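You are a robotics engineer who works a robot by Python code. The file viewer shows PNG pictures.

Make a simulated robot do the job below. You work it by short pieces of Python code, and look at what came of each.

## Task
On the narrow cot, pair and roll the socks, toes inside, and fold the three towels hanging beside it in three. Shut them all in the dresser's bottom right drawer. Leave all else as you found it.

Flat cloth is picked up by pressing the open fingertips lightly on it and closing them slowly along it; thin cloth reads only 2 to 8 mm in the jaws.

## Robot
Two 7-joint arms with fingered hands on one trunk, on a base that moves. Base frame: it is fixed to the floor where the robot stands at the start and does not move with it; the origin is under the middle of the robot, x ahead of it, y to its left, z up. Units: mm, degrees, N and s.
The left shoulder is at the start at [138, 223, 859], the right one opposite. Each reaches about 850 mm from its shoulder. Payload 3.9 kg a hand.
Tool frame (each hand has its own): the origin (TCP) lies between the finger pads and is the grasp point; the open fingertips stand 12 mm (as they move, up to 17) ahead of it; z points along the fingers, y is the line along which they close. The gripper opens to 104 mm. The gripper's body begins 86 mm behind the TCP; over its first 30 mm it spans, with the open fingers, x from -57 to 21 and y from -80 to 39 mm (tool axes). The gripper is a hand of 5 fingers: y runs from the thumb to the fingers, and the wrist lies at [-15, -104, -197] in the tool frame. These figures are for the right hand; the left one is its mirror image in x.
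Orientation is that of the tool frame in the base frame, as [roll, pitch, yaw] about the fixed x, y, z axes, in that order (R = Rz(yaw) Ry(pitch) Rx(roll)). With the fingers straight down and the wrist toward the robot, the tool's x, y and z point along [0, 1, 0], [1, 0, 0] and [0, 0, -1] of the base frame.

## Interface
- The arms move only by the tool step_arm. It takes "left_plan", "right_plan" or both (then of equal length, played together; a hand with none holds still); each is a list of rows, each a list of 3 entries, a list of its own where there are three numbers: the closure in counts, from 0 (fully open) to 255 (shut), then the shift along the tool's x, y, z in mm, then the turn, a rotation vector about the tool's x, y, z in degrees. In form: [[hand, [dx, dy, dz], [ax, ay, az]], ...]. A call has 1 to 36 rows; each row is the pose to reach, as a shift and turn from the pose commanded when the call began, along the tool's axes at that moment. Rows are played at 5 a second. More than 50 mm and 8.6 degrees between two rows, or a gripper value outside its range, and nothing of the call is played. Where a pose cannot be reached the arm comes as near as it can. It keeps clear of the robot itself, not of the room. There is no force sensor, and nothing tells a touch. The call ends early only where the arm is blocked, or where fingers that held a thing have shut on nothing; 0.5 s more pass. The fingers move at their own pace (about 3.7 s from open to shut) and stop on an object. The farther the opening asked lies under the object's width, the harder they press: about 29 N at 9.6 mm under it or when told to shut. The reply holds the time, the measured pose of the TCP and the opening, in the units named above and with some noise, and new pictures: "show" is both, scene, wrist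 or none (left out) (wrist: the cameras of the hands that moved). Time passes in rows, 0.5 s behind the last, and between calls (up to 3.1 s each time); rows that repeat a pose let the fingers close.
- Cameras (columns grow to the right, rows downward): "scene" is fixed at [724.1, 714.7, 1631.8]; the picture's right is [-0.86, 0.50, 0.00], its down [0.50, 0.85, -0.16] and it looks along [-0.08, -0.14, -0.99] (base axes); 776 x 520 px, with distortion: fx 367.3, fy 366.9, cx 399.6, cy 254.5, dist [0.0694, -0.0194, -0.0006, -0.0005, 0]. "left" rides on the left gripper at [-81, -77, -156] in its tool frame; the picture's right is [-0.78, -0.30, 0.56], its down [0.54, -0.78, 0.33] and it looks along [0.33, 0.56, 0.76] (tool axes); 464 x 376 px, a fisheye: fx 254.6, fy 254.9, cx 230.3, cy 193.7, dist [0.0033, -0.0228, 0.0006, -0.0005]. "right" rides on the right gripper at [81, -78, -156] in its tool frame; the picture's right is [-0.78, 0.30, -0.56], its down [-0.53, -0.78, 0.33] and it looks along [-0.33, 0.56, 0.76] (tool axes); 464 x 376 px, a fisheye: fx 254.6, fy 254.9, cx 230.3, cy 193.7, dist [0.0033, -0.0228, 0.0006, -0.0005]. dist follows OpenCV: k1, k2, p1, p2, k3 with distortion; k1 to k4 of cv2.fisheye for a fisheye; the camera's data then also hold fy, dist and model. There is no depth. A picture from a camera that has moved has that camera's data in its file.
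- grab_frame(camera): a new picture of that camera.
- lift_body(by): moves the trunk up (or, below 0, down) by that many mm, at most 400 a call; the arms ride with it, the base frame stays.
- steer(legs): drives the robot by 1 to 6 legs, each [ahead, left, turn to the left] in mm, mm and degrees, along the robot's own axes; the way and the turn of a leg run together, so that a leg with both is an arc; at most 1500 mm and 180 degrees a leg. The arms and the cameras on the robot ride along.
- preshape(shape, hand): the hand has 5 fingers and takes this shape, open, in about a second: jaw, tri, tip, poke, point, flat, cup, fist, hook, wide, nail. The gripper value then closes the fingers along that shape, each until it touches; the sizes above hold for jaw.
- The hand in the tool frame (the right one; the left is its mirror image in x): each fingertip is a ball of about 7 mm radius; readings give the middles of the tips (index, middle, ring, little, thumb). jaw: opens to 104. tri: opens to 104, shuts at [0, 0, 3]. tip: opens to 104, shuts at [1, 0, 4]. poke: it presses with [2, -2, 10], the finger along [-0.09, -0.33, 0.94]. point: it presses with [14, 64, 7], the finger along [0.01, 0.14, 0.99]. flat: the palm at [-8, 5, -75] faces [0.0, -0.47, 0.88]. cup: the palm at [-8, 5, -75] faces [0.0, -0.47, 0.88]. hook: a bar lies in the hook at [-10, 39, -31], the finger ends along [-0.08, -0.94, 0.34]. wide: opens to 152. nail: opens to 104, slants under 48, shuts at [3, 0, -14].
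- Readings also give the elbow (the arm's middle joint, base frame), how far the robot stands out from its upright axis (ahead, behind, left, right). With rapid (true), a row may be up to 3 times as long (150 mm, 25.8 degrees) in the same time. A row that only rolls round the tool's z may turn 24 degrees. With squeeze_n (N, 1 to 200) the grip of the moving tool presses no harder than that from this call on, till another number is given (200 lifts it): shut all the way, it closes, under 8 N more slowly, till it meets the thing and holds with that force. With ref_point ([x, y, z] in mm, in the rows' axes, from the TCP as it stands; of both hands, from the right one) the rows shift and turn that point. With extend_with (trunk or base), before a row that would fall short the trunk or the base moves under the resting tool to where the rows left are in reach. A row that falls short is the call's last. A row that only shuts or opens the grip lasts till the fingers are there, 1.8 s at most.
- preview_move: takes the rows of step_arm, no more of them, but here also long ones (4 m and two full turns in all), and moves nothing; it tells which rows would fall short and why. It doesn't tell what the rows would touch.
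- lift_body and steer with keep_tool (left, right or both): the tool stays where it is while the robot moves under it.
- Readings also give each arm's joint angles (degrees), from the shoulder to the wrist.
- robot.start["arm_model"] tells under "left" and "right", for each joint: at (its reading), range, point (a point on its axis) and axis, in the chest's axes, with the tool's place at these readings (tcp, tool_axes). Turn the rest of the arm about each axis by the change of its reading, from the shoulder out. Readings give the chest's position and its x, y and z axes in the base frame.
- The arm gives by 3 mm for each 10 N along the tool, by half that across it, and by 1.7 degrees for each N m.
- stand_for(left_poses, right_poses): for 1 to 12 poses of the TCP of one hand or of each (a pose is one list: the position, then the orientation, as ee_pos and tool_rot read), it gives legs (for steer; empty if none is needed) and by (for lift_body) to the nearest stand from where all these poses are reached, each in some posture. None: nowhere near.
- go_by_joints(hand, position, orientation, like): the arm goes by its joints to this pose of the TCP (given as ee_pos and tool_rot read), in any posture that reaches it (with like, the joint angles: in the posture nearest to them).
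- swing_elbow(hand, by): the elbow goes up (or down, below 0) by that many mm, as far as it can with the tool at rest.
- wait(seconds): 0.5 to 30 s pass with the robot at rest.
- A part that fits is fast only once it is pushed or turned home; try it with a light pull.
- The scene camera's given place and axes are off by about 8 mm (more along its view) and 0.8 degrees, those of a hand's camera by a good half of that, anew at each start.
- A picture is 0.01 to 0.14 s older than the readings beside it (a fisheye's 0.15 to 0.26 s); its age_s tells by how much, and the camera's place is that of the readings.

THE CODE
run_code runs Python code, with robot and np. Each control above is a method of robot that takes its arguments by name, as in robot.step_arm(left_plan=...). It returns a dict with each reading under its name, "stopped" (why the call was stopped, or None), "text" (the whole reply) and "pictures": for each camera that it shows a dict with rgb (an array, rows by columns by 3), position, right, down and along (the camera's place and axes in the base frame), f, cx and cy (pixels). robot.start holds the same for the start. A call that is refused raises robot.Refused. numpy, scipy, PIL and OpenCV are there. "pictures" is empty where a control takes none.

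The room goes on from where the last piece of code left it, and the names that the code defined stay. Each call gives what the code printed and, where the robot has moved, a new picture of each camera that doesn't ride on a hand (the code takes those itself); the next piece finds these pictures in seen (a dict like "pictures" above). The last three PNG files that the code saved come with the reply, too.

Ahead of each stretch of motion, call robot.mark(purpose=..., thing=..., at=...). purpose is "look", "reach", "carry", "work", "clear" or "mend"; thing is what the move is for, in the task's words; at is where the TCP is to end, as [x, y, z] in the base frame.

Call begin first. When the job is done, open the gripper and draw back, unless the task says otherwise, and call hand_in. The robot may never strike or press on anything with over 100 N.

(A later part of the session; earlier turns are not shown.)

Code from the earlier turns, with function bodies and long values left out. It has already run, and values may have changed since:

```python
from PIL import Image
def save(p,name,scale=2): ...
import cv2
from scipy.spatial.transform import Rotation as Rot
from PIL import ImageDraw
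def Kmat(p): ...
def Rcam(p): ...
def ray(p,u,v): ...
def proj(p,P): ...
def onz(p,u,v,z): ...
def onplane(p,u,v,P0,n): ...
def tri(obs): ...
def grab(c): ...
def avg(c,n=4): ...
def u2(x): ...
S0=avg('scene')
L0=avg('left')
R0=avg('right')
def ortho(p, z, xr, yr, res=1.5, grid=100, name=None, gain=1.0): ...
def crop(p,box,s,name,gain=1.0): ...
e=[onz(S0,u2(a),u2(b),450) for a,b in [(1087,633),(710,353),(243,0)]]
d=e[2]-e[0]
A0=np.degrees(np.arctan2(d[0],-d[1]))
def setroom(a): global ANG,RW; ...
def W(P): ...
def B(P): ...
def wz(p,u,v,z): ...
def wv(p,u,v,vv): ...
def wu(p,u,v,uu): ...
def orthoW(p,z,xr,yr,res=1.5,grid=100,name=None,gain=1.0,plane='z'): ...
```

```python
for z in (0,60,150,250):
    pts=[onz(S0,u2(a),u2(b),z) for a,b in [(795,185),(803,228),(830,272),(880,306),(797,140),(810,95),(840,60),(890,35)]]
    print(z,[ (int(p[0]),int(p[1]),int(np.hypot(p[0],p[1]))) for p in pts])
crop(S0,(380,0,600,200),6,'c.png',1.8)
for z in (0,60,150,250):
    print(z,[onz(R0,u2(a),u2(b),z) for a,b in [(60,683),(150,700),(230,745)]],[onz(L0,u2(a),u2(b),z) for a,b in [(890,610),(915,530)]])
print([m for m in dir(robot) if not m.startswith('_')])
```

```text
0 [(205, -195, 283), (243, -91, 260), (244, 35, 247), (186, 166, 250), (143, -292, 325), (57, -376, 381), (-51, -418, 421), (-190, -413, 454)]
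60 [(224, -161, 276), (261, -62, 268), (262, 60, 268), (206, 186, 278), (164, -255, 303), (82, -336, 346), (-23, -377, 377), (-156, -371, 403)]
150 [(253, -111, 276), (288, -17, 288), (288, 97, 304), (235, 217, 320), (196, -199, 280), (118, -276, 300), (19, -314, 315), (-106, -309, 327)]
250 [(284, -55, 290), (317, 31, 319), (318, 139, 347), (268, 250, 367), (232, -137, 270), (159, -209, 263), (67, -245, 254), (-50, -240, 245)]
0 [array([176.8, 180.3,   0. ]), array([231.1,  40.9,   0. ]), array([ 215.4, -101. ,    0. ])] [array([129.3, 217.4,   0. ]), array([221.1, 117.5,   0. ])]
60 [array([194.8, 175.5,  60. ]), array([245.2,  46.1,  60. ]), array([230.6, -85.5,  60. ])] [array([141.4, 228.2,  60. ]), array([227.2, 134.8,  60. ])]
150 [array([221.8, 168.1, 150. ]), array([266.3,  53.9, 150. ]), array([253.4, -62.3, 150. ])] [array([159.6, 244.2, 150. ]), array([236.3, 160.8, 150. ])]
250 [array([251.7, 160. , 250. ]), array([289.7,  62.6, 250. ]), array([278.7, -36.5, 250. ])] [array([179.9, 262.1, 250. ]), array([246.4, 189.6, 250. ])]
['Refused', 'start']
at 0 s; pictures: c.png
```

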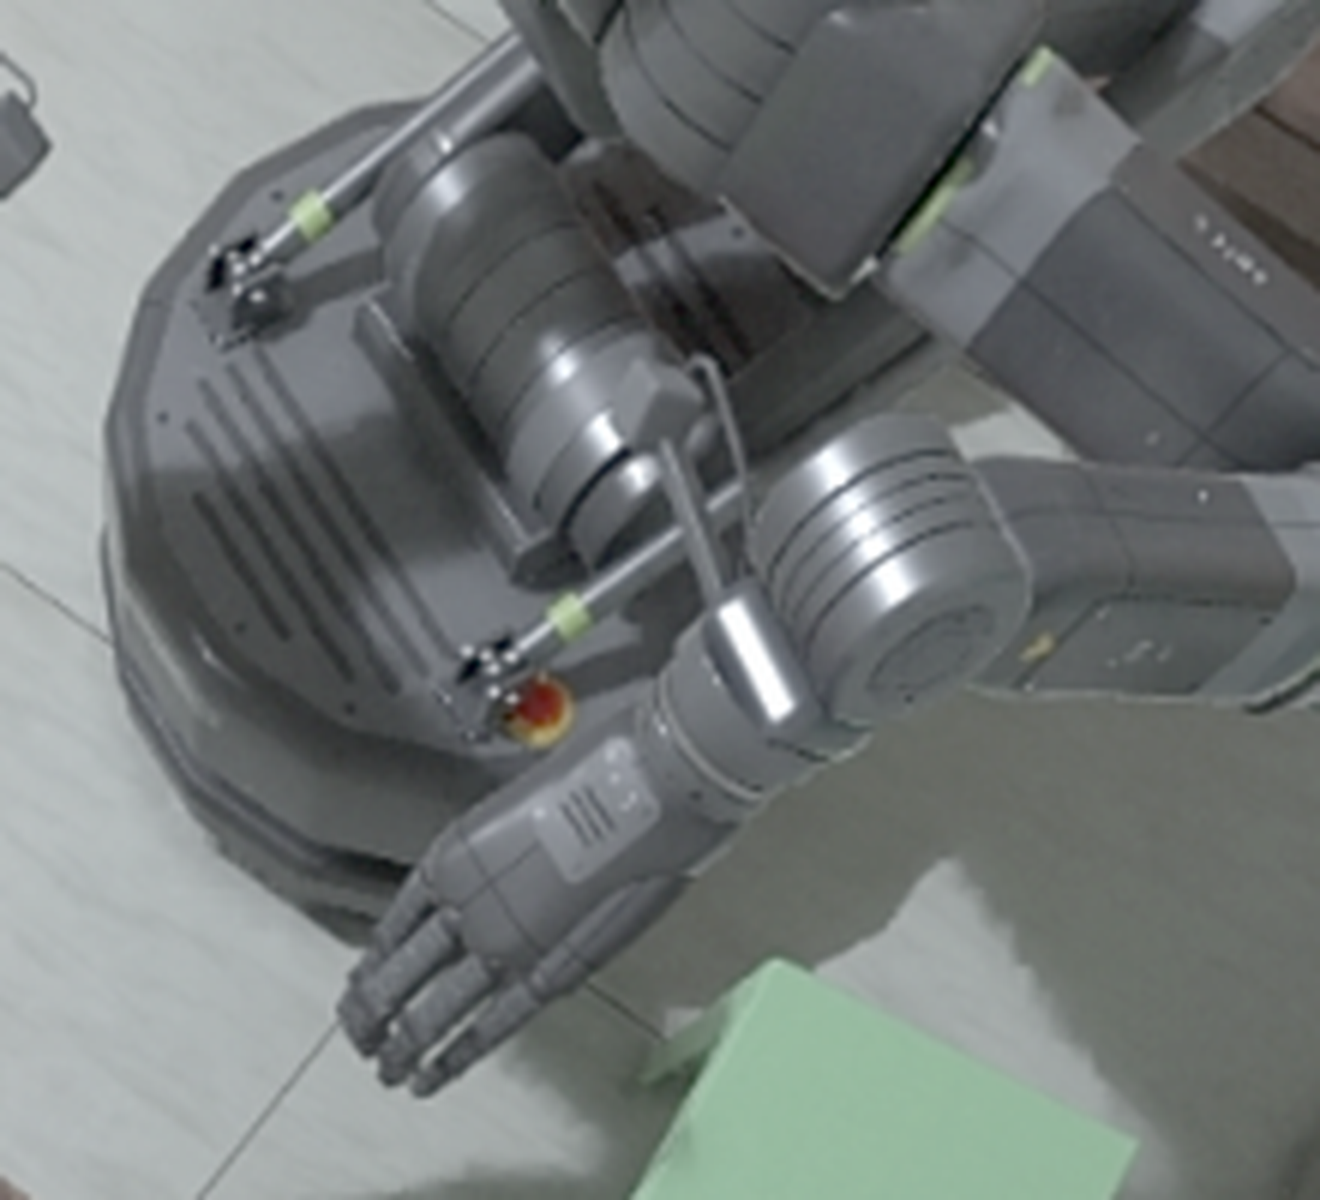

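```python
from scipy.optimize import least_squares
from scipy.spatial.transform import Slerp
AM=robot.start['arm_model']
def rodr(a,t):
    K=np.array([[0,-a[2],a[1]],[a[2],0,-a[0]],[-a[1],a[0],0]]); return np.eye(3)+np.sin(t)*K+(1-np.cos(t))*K@K
MD={}
for h in AM:
    m=AM[h]; ax=np.array(m['axis'],float); ax/=np.linalg.norm(ax,axis=1)[:,None]
    Rt=np.array(m['tool_axes'],float).T; u_,s_,v_=np.linalg.svd(Rt)
    MD[h]=dict(at=np.array(m['at']),rng=np.array(m['range']),pt=np.array(m['point'],float),ax=ax,tcp=np.array(m['tcp'],float),R=u_@v_)
def fkc(h,q):
    m=MD[h]; R=np.eye(3); t=np.zeros(3); pts=[];axs=[]
    for i in range(7):
        pts.append(R@m['pt'][i]+t); axs.append(R@m['ax'][i])
        Ri=rodr(m['ax'][i],np.radians(q[i]-m['at'][i])); t=t+R@(m['pt'][i]-Ri@m['pt'][i]); R=R@Ri
    return R@m['tcp']+t,R@m['R'],np.array(pts),np.array(axs)
def chest(u,v,hd,cx=106.5,cz=876.,pitch=27.4):
    Rz=Rot.from_euler('z',hd,degrees=True).as_matrix()
    return np.array([u,v,0])+Rz@np.array([cx,2,cz]),Rz@Rot.from_euler('y',pitch,degrees=True).as_matrix()
def ik(h,P,R,ch,q0,it=60,margin=4):
    c,Rc=ch; Pc=Rc.T@(np.array(P)-c); Rr=Rc.T@R; q=np.array(q0,float); lo=MD[h]['rng'][:,0]+margin; hi=MD[h]['rng'][:,1]-margin
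    for k in range(it):
        p,Rq,pts,axs=fkc(h,q); e=np.r_[Pc-p,200*Rot.from_matrix(Rr@Rq.T).as_rotvec()]
        if np.linalg.norm(e)<0.3: break
        J=np.vstack([np.cross(axs,p-pts).T,200*axs.T]); free=np.ones(7,bool)
        for _ in range(3):
            Jf=J*free; dq=np.degrees(Jf.T@np.linalg.solve(Jf@Jf.T+100*np.eye(6),e))
            bad=((q<=lo+1e-6)&(dq<0))|((q>=hi-1e-6)&(dq>0))
            if not (bad&free).any(): break
            free&=~bad
        dq*=min(1,15/max(abs(dq).max(),1e-9)); q=np.clip(q+dq,lo,hi)
    p,Rq,pts,axs=fkc(h,q); e=np.r_[Pc-p,200*Rot.from_matrix(Rr@Rq.T).as_rotvec()]
    return q,float(np.linalg.norm(e)),pts@Rc.T+c
RDOWN=np.array([[0,1,0],[1,0,0],[0,0,-1.]]).T
def ori(yaw=0,tilt=0,side=0):
    # room frame. yaw: direction of tool y (thumb->fingers); tilt>0: fingertips lean toward tool +y; side>0: fingertips lean toward tool +x
    return Rot.from_euler('z',yaw,degrees=True).as_matrix()@RDOWN@Rot.from_euler('x',-tilt,degrees=True).as_matrix()@Rot.from_euler('y',side,degrees=True).as_matrix()
print(ori(0,20,0)[:,2].round(2).tolist(),ori(0,0,20)[:,2].round(2).tolist())
qL=MD['left']['at'];qR=MD['right']['at']
for st in [(380,55,0),(380,55,25),(380,55,45),(380,55,60)]:
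    ch=chest(*st); print('stand',st)
    for h,P,yaws in [('right',(1050,450,462),(40,-50,130)),('right',(1030,635,462),(20,50,140)),('left',(760,333,462),(-5,85,-95)),('left',(715,578,462),(-18,72,-108)),('left',(1040,640,462),(0,35))]:
        print(h,P,[(y,t,round(ik(h,P,ori(y,t),ch,MD[h]['at'])[1])) for y in yaws for t in (0,15)])
```

```text
[0.34, 0.0, -0.94] [0.0, 0.34, -0.94]
stand (380, 55, 0)
right (1050, 450, 462) [(40, 0, 169), (40, 15, 137), (-50, 0, 268), (-50, 15, 263), (130, 0, 205), (130, 15, 185)]
right (1030, 635, 462) [(20, 0, 328), (20, 15, 366), (50, 0, 323), (50, 15, 313), (140, 0, 321), (140, 15, 316)]
left (760, 333, 462) [(-5, 0, 0), (-5, 15, 0), (85, 0, 40), (85, 15, 66), (-95, 0, 0), (-95, 15, 0)]
left (715, 578, 462) [(-18, 0, 0), (-18, 15, 0), (72, 0, 0), (72, 15, 0), (-108, 0, 0), (-108, 15, 0)]
left (1040, 640, 462) [(0, 0, 12), (0, 15, 0), (35, 0, 0), (35, 15, 0)]
stand (380, 55, 25)
right (1050, 450, 462) [(40, 0, 0), (40, 15, 0), (-50, 0, 80), (-50, 15, 101), (130, 0, 93), (130, 15, 79)]
right (1030, 635, 462) [(20, 0, 132), (20, 15, 119), (50, 0, 117), (50, 15, 98), (140, 0, 179), (140, 15, 178)]
left (760, 333, 462) [(-5, 0, 11), (-5, 15, 19), (85, 0, 95), (85, 15, 130), (-95, 0, 16), (-95, 15, 19)]
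left (715, 578, 462) [(-18, 0, 0), (-18, 15, 16), (72, 0, 0), (72, 15, 0), (-108, 0, 0), (-108, 15, 20)]
left (1040, 640, 462) [(0, 0, 93), (0, 15, 80), (35, 0, 96), (35, 15, 88)]
stand (380, 55, 45)
right (1050, 450, 462) [(40, 0, 0), (40, 15, 0), (-50, 0, 28), (-50, 15, 36), (130, 0, 53), (130, 15, 28)]
right (1030, 635, 462) [(20, 0, 52), (20, 15, 34), (50, 0, 43), (50, 15, 9), (140, 0, 119), (140, 15, 123)]
left (760, 333, 462) [(-5, 0, 116), (-5, 15, 107), (85, 0, 189), (85, 15, 215), (-95, 0, 143), (-95, 15, 143)]
left (715, 578, 462) [(-18, 0, 2), (-18, 15, 0), (72, 0, 53), (72, 15, 71), (-108, 0, 85), (-108, 15, 108)]
left (1040, 640, 462) [(0, 0, 254), (0, 15, 245), (35, 0, 261), (35, 15, 252)]
stand (380, 55, 60)
right (1050, 450, 462) [(40, 0, 0), (40, 15, 14), (-50, 0, 0), (-50, 15, 0), (130, 0, 35), (130, 15, 0)]
right (1030, 635, 462) [(20, 0, 0), (20, 15, 0), (50, 0, 0), (50, 15, 0), (140, 0, 80), (140, 15, 83)]
left (760, 333, 462) [(-5, 0, 207), (-5, 15, 196), (85, 0, 264), (85, 15, 282), (-95, 0, 239), (-95, 15, 240)]
left (715, 578, 462) [(-18, 0, 113), (-18, 15, 103), (72, 0, 147), (72, 15, 156), (-108, 0, 186), (-108, 15, 205)]
left (1040, 640, 462) [(0, 0, 388), (0, 15, 376), (35, 0, 389), (35, 15, 381)]
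at 0 s; pictures: none, as the robot has not moved
```

```python
ch=chest(0,0,0)
for h in ('left','right'):
    p,R,pts,axs=fkc(h,MD[h]['at']); print(h,ch[0]+ch[1]@p, ch[0]+ch[1]@pts[3], ch[0]+ch[1]@pts[1])
    for q4 in (2,10,20,40,90,140):
        q=MD[h]['at'].copy(); q[3]=q4; p,R,pts,axs=fkc(h,q); print(q4,np.linalg.norm(pts[5]-pts[1]).round())
ch=chest(380,55,45); print(ch)
q,e_,pts=ik('left',(760,333,462),ori(-5,0),ch,MD['left']['at']); print(q,e_);print(pts)
```

```text
left [390.  460.2 757.5] [ 20.6 526.1 816.7] [139.7 223.3 859. ]
2 630.0
10 631.0
20 627.0
40 606.0
90 474.0
140 254.0
right [502.1  31.3 676.5] [ 460.5 -279.6  898.5] [ 139.7 -222.8  858.1]
2 631.0
10 631.0
20 627.0
40 606.0
90 474.0
140 254.0
(array([453.9, 131.7, 876. ]), array([[ 0.6, -0.7,  0.3],
       [ 0.6,  0.7,  0.3],
       [-0.5,  0. ,  0.9]]))
[-62.  143.   52.8 125.9   9.9 -30.5  88.1] 115.96292622311468
[[370.1 262.6 858.9]
 [320.9 311.7 859. ]
 [334.6 408.9 860.2]
 [382.3 633.9 851. ]
 [448.2 584.4 796.6]
 [563.6 447.5 695.4]
 [603.2 436.8 658.9]]
at 0 s; pictures: none, as the robot has not moved
```

```python
SEEDS={'left':[[-41.7,63.8,97.9,129.5,91.2,-80.6,13.7],[40,30,30,80,0,-20,0],[40,40,40,80,90,-60,0],[60,30,50,60,-90,40,90],[90,30,80,80,120,60,-70],[20,20,0,90,0,0,0]],
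       'right':[[124.7,13.4,-93.6,119.8,-120.3,95.2,-74.1],[40,30,-30,80,0,-20,0],[40,40,-40,80,-90,60,0],[60,30,-50,60,90,-40,-90],[90,30,-80,80,-120,-60,70],[20,20,0,90,0,0,0]]}
def ikm(h,P,R,ch,seeds=None):
    best=None
    for s in (seeds or SEEDS[h]):
        r=ik(h,P,R,ch,s,it=80)
        if best is None or r[1]<best[1]: best=r
        if r[1]<1: break
    return best
for st in [(380,55,25),(380,55,45),(380,55,60)]:
    ch=chest(*st); print('stand',st)
    for h,P,yaws in [('right',(1050,450,462),(40,-50,130)),('right',(1030,635,462),(20,50,140)),('left',(760,333,462),(-5,85,-95)),('left',(715,578,462),(-18,72,-108)),('left',(1040,640,462),(0,35))]:
        print(h,P,[(y,t,round(ikm(h,P,ori(y,t),ch)[1])) for y in yaws for t in (0,15)])
```

```text
stand (380, 55, 25)
right (1050, 450, 462) [(40, 0, 0), (40, 15, 0), (-50, 0, 80), (-50, 15, 100), (130, 0, 75), (130, 15, 79)]
right (1030, 635, 462) [(20, 0, 131), (20, 15, 119), (50, 0, 117), (50, 15, 97), (140, 0, 179), (140, 15, 178)]
left (760, 333, 462) [(-5, 0, 0), (-5, 15, 0), (85, 0, 0), (85, 15, 0), (-95, 0, 0), (-95, 15, 0)]
left (715, 578, 462) [(-18, 0, 0), (-18, 15, 0), (72, 0, 0), (72, 15, 0), (-108, 0, 0), (-108, 15, 0)]
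left (1040, 640, 462) [(0, 0, 19), (0, 15, 0), (35, 0, 1), (35, 15, 0)]
stand (380, 55, 45)
right (1050, 450, 462) [(40, 0, 0), (40, 15, 0), (-50, 0, 17), (-50, 15, 34), (130, 0, 18), (130, 15, 27)]
right (1030, 635, 462) [(20, 0, 48), (20, 15, 35), (50, 0, 37), (50, 15, 9), (140, 0, 115), (140, 15, 120)]
left (760, 333, 462) [(-5, 0, 0), (-5, 15, 0), (85, 0, 0), (85, 15, 0), (-95, 0, 0), (-95, 15, 0)]
left (715, 578, 462) [(-18, 0, 0), (-18, 15, 0), (72, 0, 0), (72, 15, 0), (-108, 0, 0), (-108, 15, 17)]
left (1040, 640, 462) [(0, 0, 83), (0, 15, 64), (35, 0, 70), (35, 15, 46)]
stand (380, 55, 60)
right (1050, 450, 462) [(40, 0, 0), (40, 15, 0), (-50, 0, 0), (-50, 15, 0), (130, 0, 0), (130, 15, 0)]
right (1030, 635, 462) [(20, 0, 0), (20, 15, 0), (50, 0, 0), (50, 15, 0), (140, 0, 70), (140, 15, 80)]
left (760, 333, 462) [(-5, 0, 0), (-5, 15, 0), (85, 0, 12), (85, 15, 26), (-95, 0, 0), (-95, 15, 1)]
left (715, 578, 462) [(-18, 0, 0), (-18, 15, 0), (72, 0, 0), (72, 15, 0), (-108, 0, 26), (-108, 15, 61)]
left (1040, 640, 462) [(0, 0, 141), (0, 15, 122), (35, 0, 138), (35, 15, 118)]
at 0 s; pictures: none, as the robot has not moved
```

```python
ST=dict(robot.start); CUR={}; OPEN={'left':104.,'right':104.}; FULL={'left':104.,'right':104.}
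def meas(h,r=None):
    r=r or ST; return W(r[h+'_ee_pos']),RW.T@Rot.from_euler('xyz',r[h+'_tool_rot'],degrees=True).as_matrix()
def sync(hs=('left','right')):
    for h in hs: CUR[h]=meas(h)
sync()
def desc(R):
    y=R[:,1]; x=R[:,0]; yaw=np.degrees(np.arctan2(-x[0],x[1]))
    return f'yaw{yaw:.0f} z{np.round(R[:,2],2).tolist()}'
def stand():
    x,y,hd=ST['robot x, y, heading']; p=W([x,y,0]); return p[0],p[1],hd-ANG
def chestnow():
    M=np.array(ST['chest axes']).T; u_,s_,v_=np.linalg.svd(M); return W(ST['chest position']),RW.T@u_@v_
def upd(r,hs=('left','right'),quiet=False):
    ST.update({k:v for k,v in r.items() if k not in('pictures','text')})
    if r.get('stopped'): print('STOPPED:',r['stopped'])
    if quiet: return
    print(f"t={ST['time_s']} stand={np.round(stand(),1)} chestz={ST['chest position'][2]}")
    for h in hs:
        P,R=meas(h); print(f" {h}: P={P} err={P-CUR[h][0]} {desc(R)} open={ST[h+'_opening']} elbow={W(ST[h+'_elbow']).round()} q={np.round(ST[h+'_joint angles']).astype(int).tolist()}")
def cnt(h,o): return int(np.clip(round(255*(1-o/FULL[h])),0,255))
def K(P=None,R=None,o=None,n=None): return dict(P=None if P is None else np.array(P,float),R=R,o=o,n=n)
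def expand(plans,step=45,astep=8):
    cur={h:(CUR[h][0].copy(),CUR[h][1].copy(),OPEN[h]) for h in plans}; out={h:[] for h in plans}
    N=len(next(iter(plans.values())))
    for i in range(N):
        tg={};n=1
        for h in plans:
            k=plans[h][i]; P0,R0_,o0=cur[h]
            tg[h]=(P0 if k['P'] is None else k['P'],R0_ if k['R'] is None else k['R'],o0 if k['o'] is None else k['o'])
            d=np.linalg.norm(tg[h][0]-P0); a=np.degrees(Rot.from_matrix(R0_.T@tg[h][1]).magnitude())
            n=max(n,int(np.ceil(d/step-1e-6)),int(np.ceil(a/astep-1e-6)),k['n'] or 1)
        for h in plans:
            P0,R0_,o0=cur[h]; P1,R1,o1=tg[h]; rv=Rot.from_matrix(R0_.T@R1).as_rotvec()
            for j in range(1,n+1):
                s=j/n; out[h].append((P0+(P1-P0)*s,R0_@Rot.from_rotvec(rv*s).as_matrix(),o0+(o1-o0)*s))
            cur[h]=tg[h]
    return out
def torows(h,poses):
    P0,R0_=CUR[h]
    return [[cnt(h,o),(R0_.T@(P-P0)).round(2).tolist(),np.degrees(Rot.from_matrix(R0_.T@R).as_rotvec()).round(3).tolist()] for P,R,o in poses]
def prev(L=None,R=None):
    plans={h:p for h,p in (('left',L),('right',R)) if p}
    ex=expand(plans,1e9,170)
    r=robot.preview_move(**{h+'_plan':torows(h,ex[h]) for h in ex}); print(r['text'])
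    return r
PIC={}
def play(ex,show=None,quiet=False,**kw):
    N=len(next(iter(ex.values()))); nch=int(np.ceil(N/36)); sz=int(np.ceil(N/nch))
    for a in range(0,N,sz):
        part={h:ex[h][a:a+sz] for h in ex}; last=a+sz>=N
        args={h+'_plan':torows(h,part[h]) for h in part}; args.update(kw)
        if show and last: args['show']=show
        r=robot.step_arm(**args)
        for h in part: CUR[h]=part[h][-1][:2]; OPEN[h]=part[h][-1][2]
        PIC.update(r['pictures'])
        upd(r,list(part),quiet or not last)
        bad=r.get('stopped') or any(np.linalg.norm(meas(h)[0]-CUR[h][0])>15 for h in part)
        if bad:
            print('!!',r['text']); sync(list(part)); r['bad']=True; return r
    return r
def move(L=None,R=None,step=45,astep=8,**kw):
    plans={h:p for h,p in (('left',L),('right',R)) if p}
    return play(expand(plans,step,astep),**kw)
def mark(purpose,thing,P): robot.mark(purpose=purpose,thing=thing,at=B(P).round().tolist())
def leg(frm,to):
    th=np.radians((to[2]-frm[2]+180)%360-180); d=np.array([to[0]-frm[0],to[1]-frm[1]])
    a=-np.radians(frm[2])-th/2; d=np.array([[np.cos(a),-np.sin(a)],[np.sin(a),np.cos(a)]])@d/np.sinc(th/2/np.pi)
    return [round(float(d[0]),1),round(float(d[1]),1),round(float(np.degrees(th)),2)]
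def drive(*tos,**kw):
    f=stand(); legs=[]
    for t in tos: legs.append(leg(f,t)); f=t
    r=robot.steer(legs=legs,**kw); PIC.update(r['pictures']); upd(r,quiet=True); sync(); upd(r); return r
def rel(P,R,st):
    # the pose that becomes (P,R) once the robot has driven from where it is to st
    s=stand(); Rz=Rot.from_euler('z',s[2]-st[2],degrees=True).as_matrix()
    return Rz@(np.array(P,float)-[st[0],st[1],0])+[s[0],s[1],0],Rz@R
st1=(375,50,48)
pl=rel((760,352,600),ori(85),st1); pr=rel((1030,430,600),ori(42,5),st1)
print(pl[0],pr[0],stand(),leg(stand(),st1))
prev(L=[K(*pl,60)],R=[K(*pr,60)])
orthoW(S0,452,(660,1160),(-120,720),0.65,50,'top.png',1.4)
```

```text
[ 413.8 -258.9  600. ] [ 579.1 -486.1  600. ] (np.float64(-1.3174307728172798), np.float64(0.2106564948774775), np.float64(-22.07927798580465)) [402.5, -38.2, 70.08]
left hand would fall short: row 1 (row 1: joint 4 at its end (1 is at the shoulder); short by 483.0 mm and 31.0 degrees; the last pose is in reach with the trunk moved by 100.0 mm; with extend_with the robot looks for a place from which the rows are in reach)
left fingertips at the last pose, as now bent (base frame): [[530.0, -55.0, 598.0], [520.0, -41.0, 597.0], [511.0, -26.0, 601.0], [500.0, -16.0, 620.0], [433.0, -120.0, 599.0]]
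right fingertips at the last pose, as now bent (base frame): [[777.0, -233.0, 603.0], [776.0, -250.0, 602.0], [774.0, -267.0, 606.0], [769.0, -282.0, 625.0], [661.0, -227.0, 594.0]]
at 0 s; pictures: scene, top.png
```

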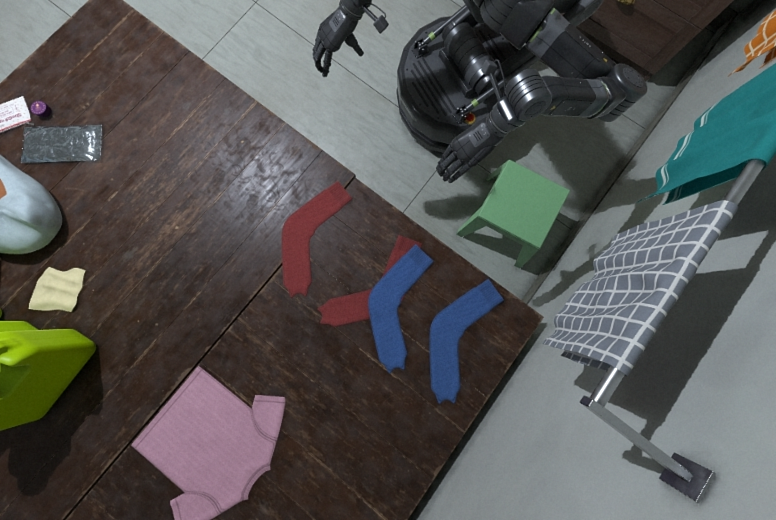

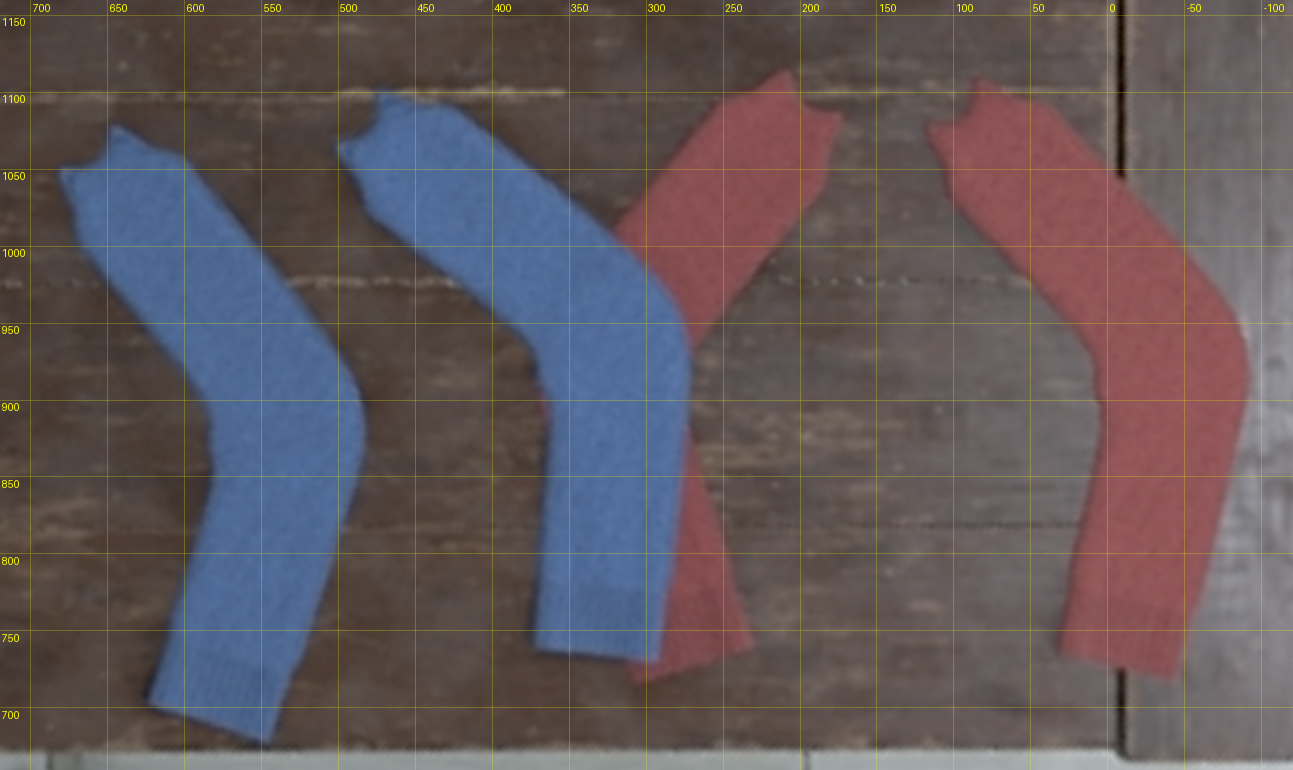

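```python
pl=rel((775,356,600),ori(0),st1); pr=rel((1030,430,600),ori(44,5),st1)
vl=W([520,230,690]); 
midR=(CUR['right'][0]+pr[0])/2
prev(L=[K(vl,ori(-22-22),80),K(*pl,56)],R=[K(midR,ori(-24,2),80),K(*pr,56)])
```

```text
left hand would fall short: row 2 (row 2: joint 1, 2 at its end (1 is at the shoulder); short by 103.0 mm and 8.0 degrees; the last pose is in reach with the trunk moved by 100.0 mm; with extend_with the robot looks for a place from which the rows are in reach)
left fingertips at the last pose, as now bent (base frame): [[527.0, -141.0, 598.0], [541.0, -130.0, 597.0], [554.0, -119.0, 601.0], [563.0, -107.0, 620.0], [453.0, -50.0, 599.0]]
right fingertips at the last pose, as now bent (base frame): [[777.0, -231.0, 603.0], [777.0, -248.0, 602.0], [776.0, -265.0, 606.0], [771.0, -280.0, 625.0], [660.0, -229.0, 594.0]]
at 0 s; pictures: scene
```

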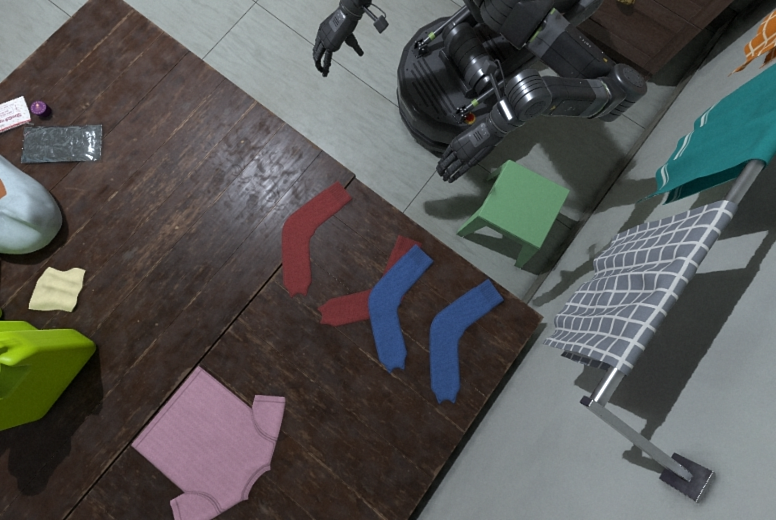

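```python
rng=np.random.default_rng(0)
def sols(h,P,R,ch,n=60,top=12,pr=True):
    out=[]; lo,hi=MD[h]['rng'].T
    for i in range(n):
        q,e_,pts=ik(h,P,R,ch,rng.uniform(lo*0.8,hi*0.8),it=60)
        if e_<1: out.append((np.minimum(q-lo,hi-q).min(),q,pts))
    out.sort(key=lambda t:-t[0])
    if pr:
        for m,q,pts in out[:top]: print(int(m),np.round(q).astype(int).tolist(),'elbow',pts[3].round())
    return out
ch=chest(*st1)
print('L pre');_=sols('left',(775,356,600),ori(0),ch,100,16)
print('L end');_=sols('left',(728,597,462),ori(-12),ch,100,16)
print('R pre');_=sols('right',(1030,430,600),ori(44,5),ch)
print('R end');_=sols('right',(1005,622,462),ori(36,15),ch)
```

```text
L pre
30 [89, 14, -74, 114, 43, -80, 42] elbow [448. 558. 713.]
30 [84, 13, -68, 114, 40, -84, 37] elbow [447. 543. 687.]
30 [96, 16, -81, 114, 46, -75, 47] elbow [451. 574. 746.]
30 [99, 16, -83, 114, 47, -73, 50] elbow [452. 578. 761.]
30 [122, 14, -107, 114, 53, -54, 67] elbow [472. 583. 883.]
30 [109, 16, -94, 114, 50, -65, 57] elbow [460. 588. 814.]
30 [118, 15, -103, 114, 52, -57, 64] elbow [468. 587. 861.]
30 [115, 16, -99, 114, 52, -60, 61] elbow [464. 588. 842.]
30 [128, 12, -112, 114, 54, -49, 72] elbow [478. 576. 911.]
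30 [107, 17, -92, 114, 50, -67, 56] elbow [458. 587. 803.]
30 [113, 16, -97, 114, -129, 62, -120] elbow [462. 589. 832.]
30 [98, 16, -83, 114, -134, 74, -131] elbow [452. 577. 756.]
30 [86, 13, -70, 114, 41, -83, 39] elbow [447. 549. 697.]
30 [106, 17, -91, 114, 49, -67, 55] elbow [457. 586. 799.]
30 [118, 15, -102, 114, -128, 58, -117] elbow [467. 588. 857.]
29 [81, 12, -66, 114, 38, -86, 35] elbow [446. 535. 676.]
L end
59 [92, 36, -86, 81, 84, -40, -20] elbow [338. 608. 741.]
55 [77, 32, -62, 81, 71, -54, -25] elbow [332. 577. 681.]
54 [95, 36, -92, 81, 87, -37, -20] elbow [342. 612. 755.]
53 [73, 30, -54, 81, 67, -58, -26] elbow [334. 565. 663.]
51 [71, 29, -51, 81, 65, -60, -28] elbow [336. 557. 654.]
49 [68, 27, -45, 81, 62, -63, -29] elbow [340. 545. 641.]
47 [65, 24, -40, 81, 59, -66, -31] elbow [344. 535. 630.]
47 [65, 24, -40, 81, 59, -66, -31] elbow [344. 533. 629.]
43 [102, 35, -103, 81, 93, -31, -20] elbow [352. 618. 782.]
43 [63, 21, -34, 81, 55, -70, -34] elbow [352. 518. 616.]
42 [103, 35, -105, 81, 94, -30, -20] elbow [354. 619. 786.]
40 [60, 17, -27, 81, 51, -74, -37] elbow [362. 501. 604.]
39 [60, 16, -26, 81, 50, -75, -38] elbow [364. 498. 602.]
30 [59, 15, -24, 81, -132, 76, 141] elbow [369. 490. 598.]
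29 [60, 17, -27, 81, -129, 74, 143] elbow [363. 500. 603.]
29 [111, 33, -118, 81, 105, -22, -23] elbow [371. 622. 819.]
R pre
47 [94, 44, -69, 93, 41, -68, 54] elbow [948.  33. 767.]
40 [83, 39, -52, 93, 35, -74, 45] elbow [930.  40. 720.]
39 [80, 38, -47, 93, 33, -76, 43] elbow [923.  44. 707.]
38 [79, 36, -45, 93, 31, -77, 41] elbow [919.  47. 700.]
37 [78, 36, -43, 93, 31, -77, 40] elbow [916.  49. 696.]
36 [76, 34, -40, 93, 29, -78, 38] elbow [911.  52. 688.]
35 [75, 32, -37, 93, 27, -80, 36] elbow [903.  57. 678.]
33 [118, 45, -103, 93, -130, 55, -112] elbow [960.  40. 855.]
33 [117, 45, -102, 93, -130, 56, -112] elbow [960.  39. 852.]
29 [67, 19, -17, 93, 15, -86, 21] elbow [851.  97. 630.]
29 [128, 43, -118, 93, 53, -49, 75] elbow [957.  51. 894.]
22 [90, 43, -62, 93, -141, 70, -129] elbow [942.  35. 749.]
R end
21 [91, -1, -76, 28, 14, -42, 71] elbow [812. 243. 719.]
21 [98, -1, -104, 28, 35, -39, 81] elbow [819. 252. 745.]
21 [90, -2, -72, 28, 11, -42, 70] elbow [809. 243. 716.]
21 [90, -2, -70, 28, 9, -43, 69] elbow [808. 242. 713.]
20 [100, -2, -112, 28, -139, 38, -96] elbow [818. 255. 752.]
20 [88, -3, -63, 28, 5, -43, 66] elbow [804. 242. 708.]
20 [101, -3, -118, 28, -135, 37, -94] elbow [818. 257. 757.]
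19 [87, -3, -57, 28, 0, -43, 64] elbow [800. 242. 704.]
19 [87, -3, -56, 28, -1, -43, 63] elbow [799. 243. 703.]
19 [102, -4, -126, 28, -129, 36, -92] elbow [815. 261. 763.]
19 [103, -4, -127, 28, -128, 35, -92] elbow [815. 262. 765.]
18 [86, -4, -50, 28, -5, -43, 61] elbow [795. 243. 699.]
at 0 s; pictures: none, as the robot has not moved
```

```python
def joints(h,P,R,like=None):
    kw=dict(hand=h,position=B(P).round(1).tolist(),orientation=Rot.from_matrix(RW@R).as_euler('xyz',degrees=True).round(2).tolist())
    if like is not None: kw['like']=[float(x) for x in like]
    r=robot.go_by_joints(**kw); CUR[h]=(np.array(P,float),R); upd(r,[h]); return r
mark('reach','blue sock',(1030,430,600))
r=move(R=[K(*pr,56)])
print(r['right_fingertips'])
mark('reach','blue sock',(775,356,600))
r=joints('left',*pl,like=[84,13,-68,114,40,-84,37])
print(r['text'])
```

```text
t=3.0 stand=[ -1.3   0.2 -22.1] chestz=877.3
 right: P=[ 578.4 -486.3  600.7] err=[-0.7 -0.2  0.7] yaw-26 z[0.08, -0.04, -1.0] open=55.4 elbow=[ 185. -554.  855.] q=[117, 46, -102, 93, -130, 56, -112]
[[6.7, 35.0, 4.2], [-10.7, 34.3, 3.9], [-26.9, 36.1, -0.5], [-42.7, 38.5, -12.3], [0.2, -34.8, 3.1]]
t=8.7 stand=[ -1.3   0.2 -22.1] chestz=875.8
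 left: P=[ 422.9 -271.2  599.7] err=[ 0.2  0.4 -0.3] yaw-70 z[-0.0, 0.0, -1.0] open=103.7 elbow=[483.  99. 681.] q=[83, 12, -67, 114, 39, -86, 37]
time_s: 8.7
left_ee_pos: [493.8, -92.4, 599.7]
left_tool_rot: [-179.7, 0.0, 42.3]
left_opening: 103.7
left_shape: jaw
left_fingertips: [[-6.0, 57.3, 3.3], [11.0, 59.5, 4.7], [27.9, 60.5, -0.7], [43.1, 57.4, -19.0], [0.4, -58.7, 0.9]]
left_joint angles: [82.7, 12.0, -67.1, 114.3, 38.9, -86.0, 36.9]
left_elbow: [410.0, 273.0, 681.0]
right_ee_pos: [719.1, -234.1, 600.5]
right_tool_rot: [175.0, -0.1, 86.0]
right_opening: 55.4
right_shape: jaw
right_fingertips: [[6.7, 35.0, 4.2], [-10.7, 34.3, 3.9], [-26.9, 36.1, -0.5], [-42.7, 38.5, -12.3], [0.2, -34.8, 3.1]]
right_joint angles: [117.3, 46.0, -102.0, 93.7, -130.3, 55.9, -112.0]
right_elbow: [380.0, -445.0, 855.0]
trunk travel left (down, up): [-23.0, 368.0]
robot x, y, heading: [-1.3, -0.3, -0.0]
stands out: [780.0, 460.0, 340.0, 520.0]
chest position: [106.8, -1.1, 875.8]
chest axes: [[0.8868, 0.0005, -0.4622], [0.0, 1.0, 0.0012], [0.4622, -0.0011, 0.8868]]
at 9 s; pictures: scene
```

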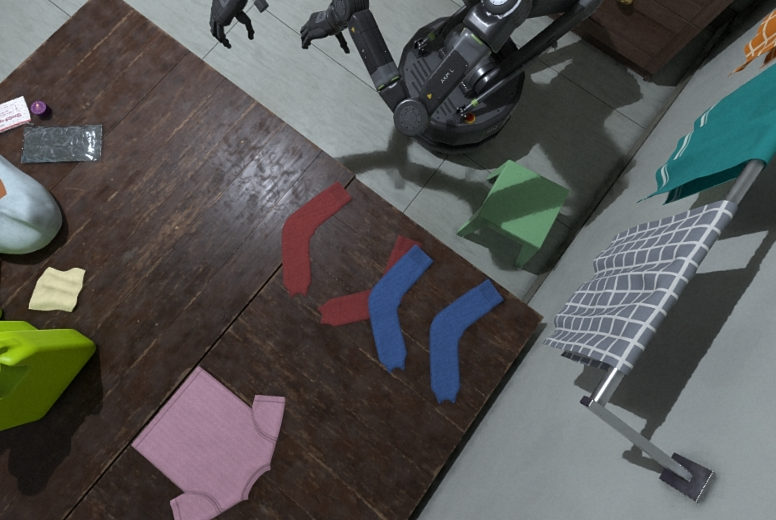

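```python
S1=avg('scene',6);L1=avg('left');R1=avg('right')
mark('reach','blue sock',(775,356,600))
r=drive(st1)
S2=avg('scene');L2=avg('left');R2=avg('right')
save(L2,'left.png');save(R2,'right.png');save(S2,'scene.png')
```

```text
t=12.6 stand=[373.9  53.2  49.1] chestz=875.8
 left: P=[763.5 368.4 599.7] err=[0. 0. 0.] yaw1 z[-0.0, 0.0, -1.0] open=103.7 elbow=[430. 542. 681.] q=[83, 12, -67, 114, 39, -86, 36]
 right: P=[1017.5  447.6  600.1] err=[0. 0. 0.] yaw46 z[0.06, 0.06, -1.0] open=55.4 elbow=[957.  53. 854.] q=[117, 46, -102, 94, -130, 56, -112]
at 13 s; pictures: scene, left.png, right.png, scene.png
```

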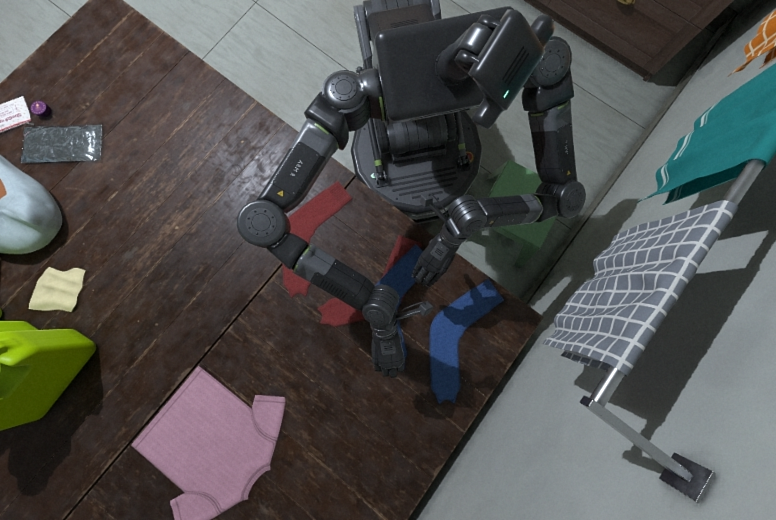

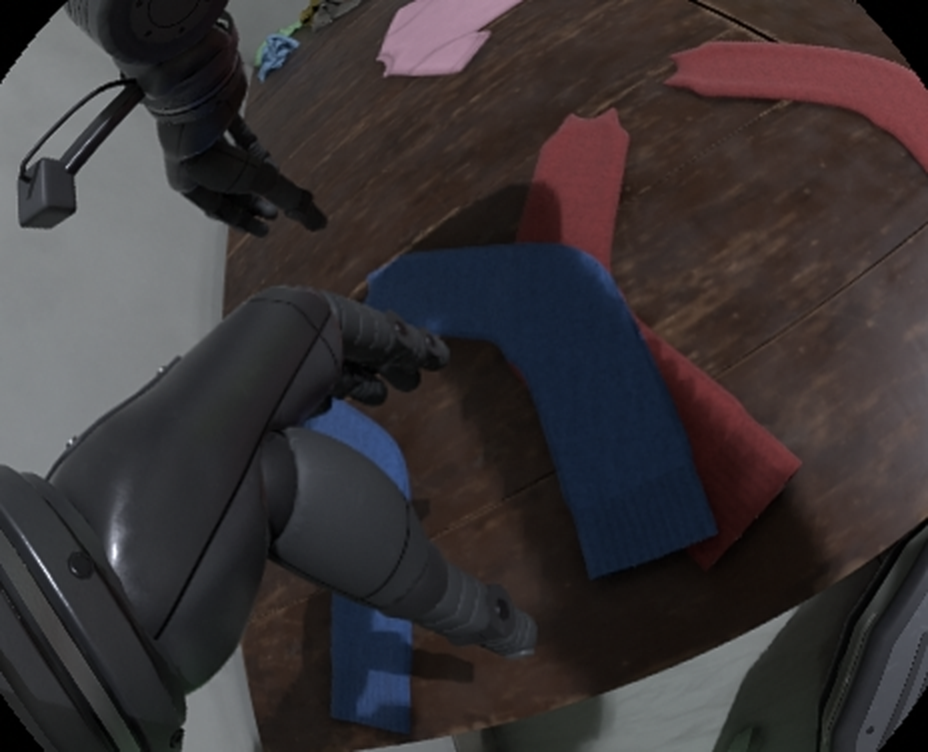

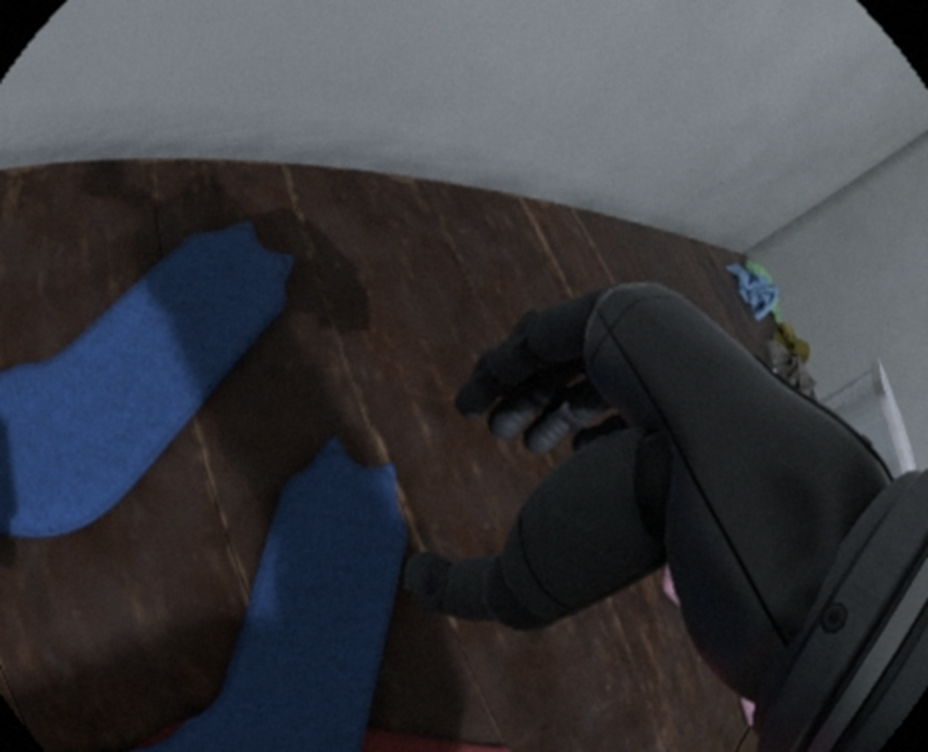

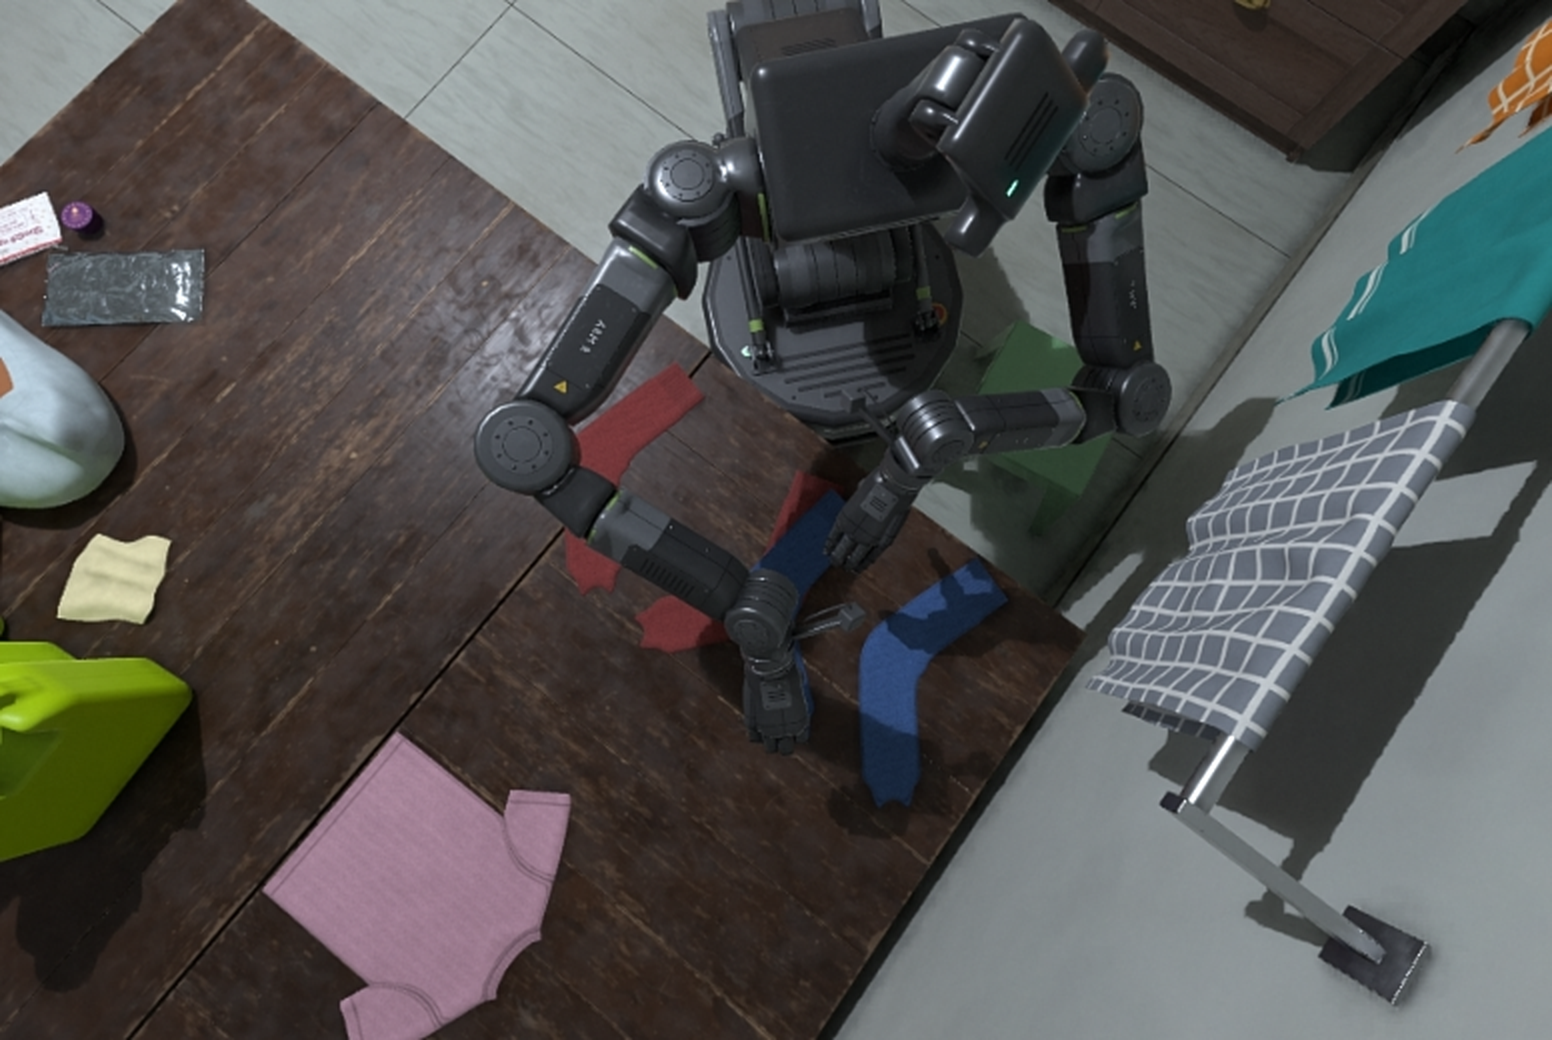

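```python
OBS={
 'r1a':[(S0,675,364),(L0,695,203),(R0,190,232)],
 'r1b':[(S0,704,399),(L0,645,245),(R0,116,192)],
 'r1t1':[(S0,612,591),(L0,434,211),(L2,664,82)],
 'r1t2':[(S0,582,594),(L0,437,192),(L2,668,55)],
 'b1a':[(S0,833,489),(L0,502,435),(L2,718,535)],
 'b1b':[(S0,866,522),(L0,456,486),(L2,590,579)],
 'r2a':[(S0,799,471),(L0,532,385),(L2,802,464)],
 'r2b':[(S0,844,485),(L0,503,455),(L2,706,570)],
 'r2t1':[(S0,637,616),(L0,409,241),(L2,612,108)],
 'r2t2':[(S0,642,647),(L2,572,113)],
 'b2a':[(S0,978,558),(L0,393,631),(L2,409,733)],
 'b2b':[(S0,1008,598),(L0,346,652),(L2,331,717)],
 'b1t1':[(S0,809,738),(R2,335,437)],
 'b1t2':[(S0,782,744),(R2,394,464)],
 'b2t1':[(S0,909,806),(R2,251,221)],
 'b2t2':[(S0,878,807),(R2,293,256)],
 'pink':[(S0,398,732),(L0,378,126)],
 'pk2':[(S0,510,790),(L0,329,202),(L2,492,32)],
 'pk3':[(S0,571,794),(L0,314,240),(L2,459,74)],
}
for p in (S0,S1,S2): p['cam']='scene'
for p in (L0,L1,L2): p['cam']='left'
for p in (R0,R1,R2): p['cam']='right'
def corr(p,c):
    q=dict(p); Rc=Rcam(p); q['position']=np.array(p['position'])+Rc@c[:3]; Rn=Rc@Rot.from_rotvec(np.radians(c[3:])).as_matrix()
    q['right'],q['down'],q['along']=Rn.T; return q
names=list(OBS); X0=np.array([onz(OBS[n][0][0],u2(OBS[n][0][1]),u2(OBS[n][0][2]),452)[:2] for n in names])
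def res(x):
    C={'scene':x[:6],'left':x[6:12],'right':x[12:18]}; z=x[18]; X=x[19:].reshape(-1,2); r=[]
    for n,P in zip(names,X):
        for p,a,b in OBS[n]: r+=list((proj(corr(p,C[p['cam']]),[*P,z])[0]-[u2(a),u2(b)])/0.6)
    r+=list(x[:6]/[5,5,8,.5,.5,.5])+list(x[6:12]/[3,3,4,.3,.3,.3])+list(x[12:18]/[3,3,4,.3,.3,.3])
    return np.array(r)
sol=least_squares(res,np.r_[np.zeros(18),452,X0.ravel()],loss='soft_l1'); x=sol.x
print(x[:6].round(2).tolist(),x[6:12].round(2).tolist(),x[12:18].round(2).tolist(),x[18], np.sqrt(np.linalg.inv(sol.jac.T@sol.jac)[18,18]))
print(res(x)*0.6)
for n,P,P0 in zip(names,x[19:].reshape(-1,2),X0): print(n,W([*P,x[18]]),W([*P0,452]))
def tips(h):
    P,R=meas(h); return B(P+np.array(ST[h+'_fingertips'])@R.T)
for p,h in ((L2,'left'),(R2,'right')):
    I=Image.fromarray(p['rgb']).resize((464*3,376*3),Image.LANCZOS); I=I.point(lambda v:int(255*(v/255)**0.6)); d=ImageDraw.Draw(I)
    for T in tips(h):
        for q,col in ((p,'red'),(corr(p,x[6:12] if h=='left' else x[12:18]),'lime')):
            u,v=(proj(q,T)[0]+.5)*3; rr=3*254*7/np.linalg.norm(T-q['position']); d.ellipse([u-rr,v-rr,u+rr,v+rr],outline=col)
    I.save(h+'.png')
```

```text
[2.7, 1.03, 4.77, 0.38, 0.38, -0.22] [0.34, -0.52, -4.49, 0.03, 0.04, -0.57] [0.34, -0.33, 2.19, -0.03, 0.18, 0.35] 462.4621833941124 4.091198733013831
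[ 0.4 -1.5 -0.1 -0.5 -0.1 -0.3  0.2 -0.2 -1.   0.3  0.5  0.3 -0.2  0.  -0.1  0.8  0.2 -0.2  0.3  0.5 -0.8 -0.1  1.1 -0.2 -0.5 -0.3  1.1  0.7 -0.3 -0.2  0.6
  0.3 -1.2  0.2  0.7 -0.1 -0.5 -0.2  1.   0.4 -0.3 -0.1  0.2  0.7  0.8  0.  -0.  -0.1  0.1  0.4 -0.4 -0.2  0.4  0.2 -0.6 -0.9 -0.5  0.2 -0.8 -0.7 -0.2 -0.4
 -0.8  0.4 -0.   0.7  0.4  0.2  0.2 -0.1  0.1  0.1  0.   0.1 -0.4  0.9 -0.4  0.1 -0.4 -0.1 -0.1 -0.2  0.4 -0.4  0.3 -0.  -0.2  0.1  0.6  1.   0.3  0.   0.
 -0.2 -0.1 -0.5  0.6 -0.   0.2 -0.5 -0.5 -0.8  0.3  0.1  0.4  0.5  0.5 -0.3  0.1 -0.1 -0.7  0.1  0.1 -1.1  0.1 -0.1  0.3 -0.1  0.4  0.7]
r1a [708.1 -34.6 462.5] [721.8 -41.  452. ]
r1b [729.   42.9 462.5] [739.5  34.9 452. ]
r1t1 [1062.5  126.6  462.5] [1076.   118.5  452. ]
r1t2 [1094.6   95.2  462.5] [1108.3   84.1  452. ]
b1a [719.8 299.5 462.5] [729.6 296.9 452. ]
b1b [729.6 378.  462.5] [740.4 372.2 452. ]
r2a [730.2 238.3 462.5] [739.8 234.5 452. ]
r2b [704.7 313.5 462.5] [713.4 307.1 452. ]
r2t1 [1069.   183.6  462.5] [1082.3  175.1  452. ]
r2t2 [1098.6  216.1  462.5] [1114.5  212.2  452. ]
b2a [667.1 547.5 462.5] [677.6 549.1 452. ]
b2b [691.7 625.4 462.5] [700.7 623.2 452. ]
b1t1 [1049.   507.3  462.5] [1063.6  503.9  452. ]
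b1t2 [1083.6  480.1  462.5] [1095.9  476.3  452. ]
b2t1 [1034.2  682.5  462.5] [1048.7  683.   452. ]
b2t2 [1061.7  648.2  462.5] [1078.6  646.9  452. ]
pink [1413.3   13.2  462.5] [1433.1    1.2  452. ]
pk2 [1375.2  200.4  462.5] [1395.5  190.8  452. ]
pk3 [1325.2  275.9  462.5] [1345.4  267.3  452. ]
at 13 s; pictures: left.png, right.png
```

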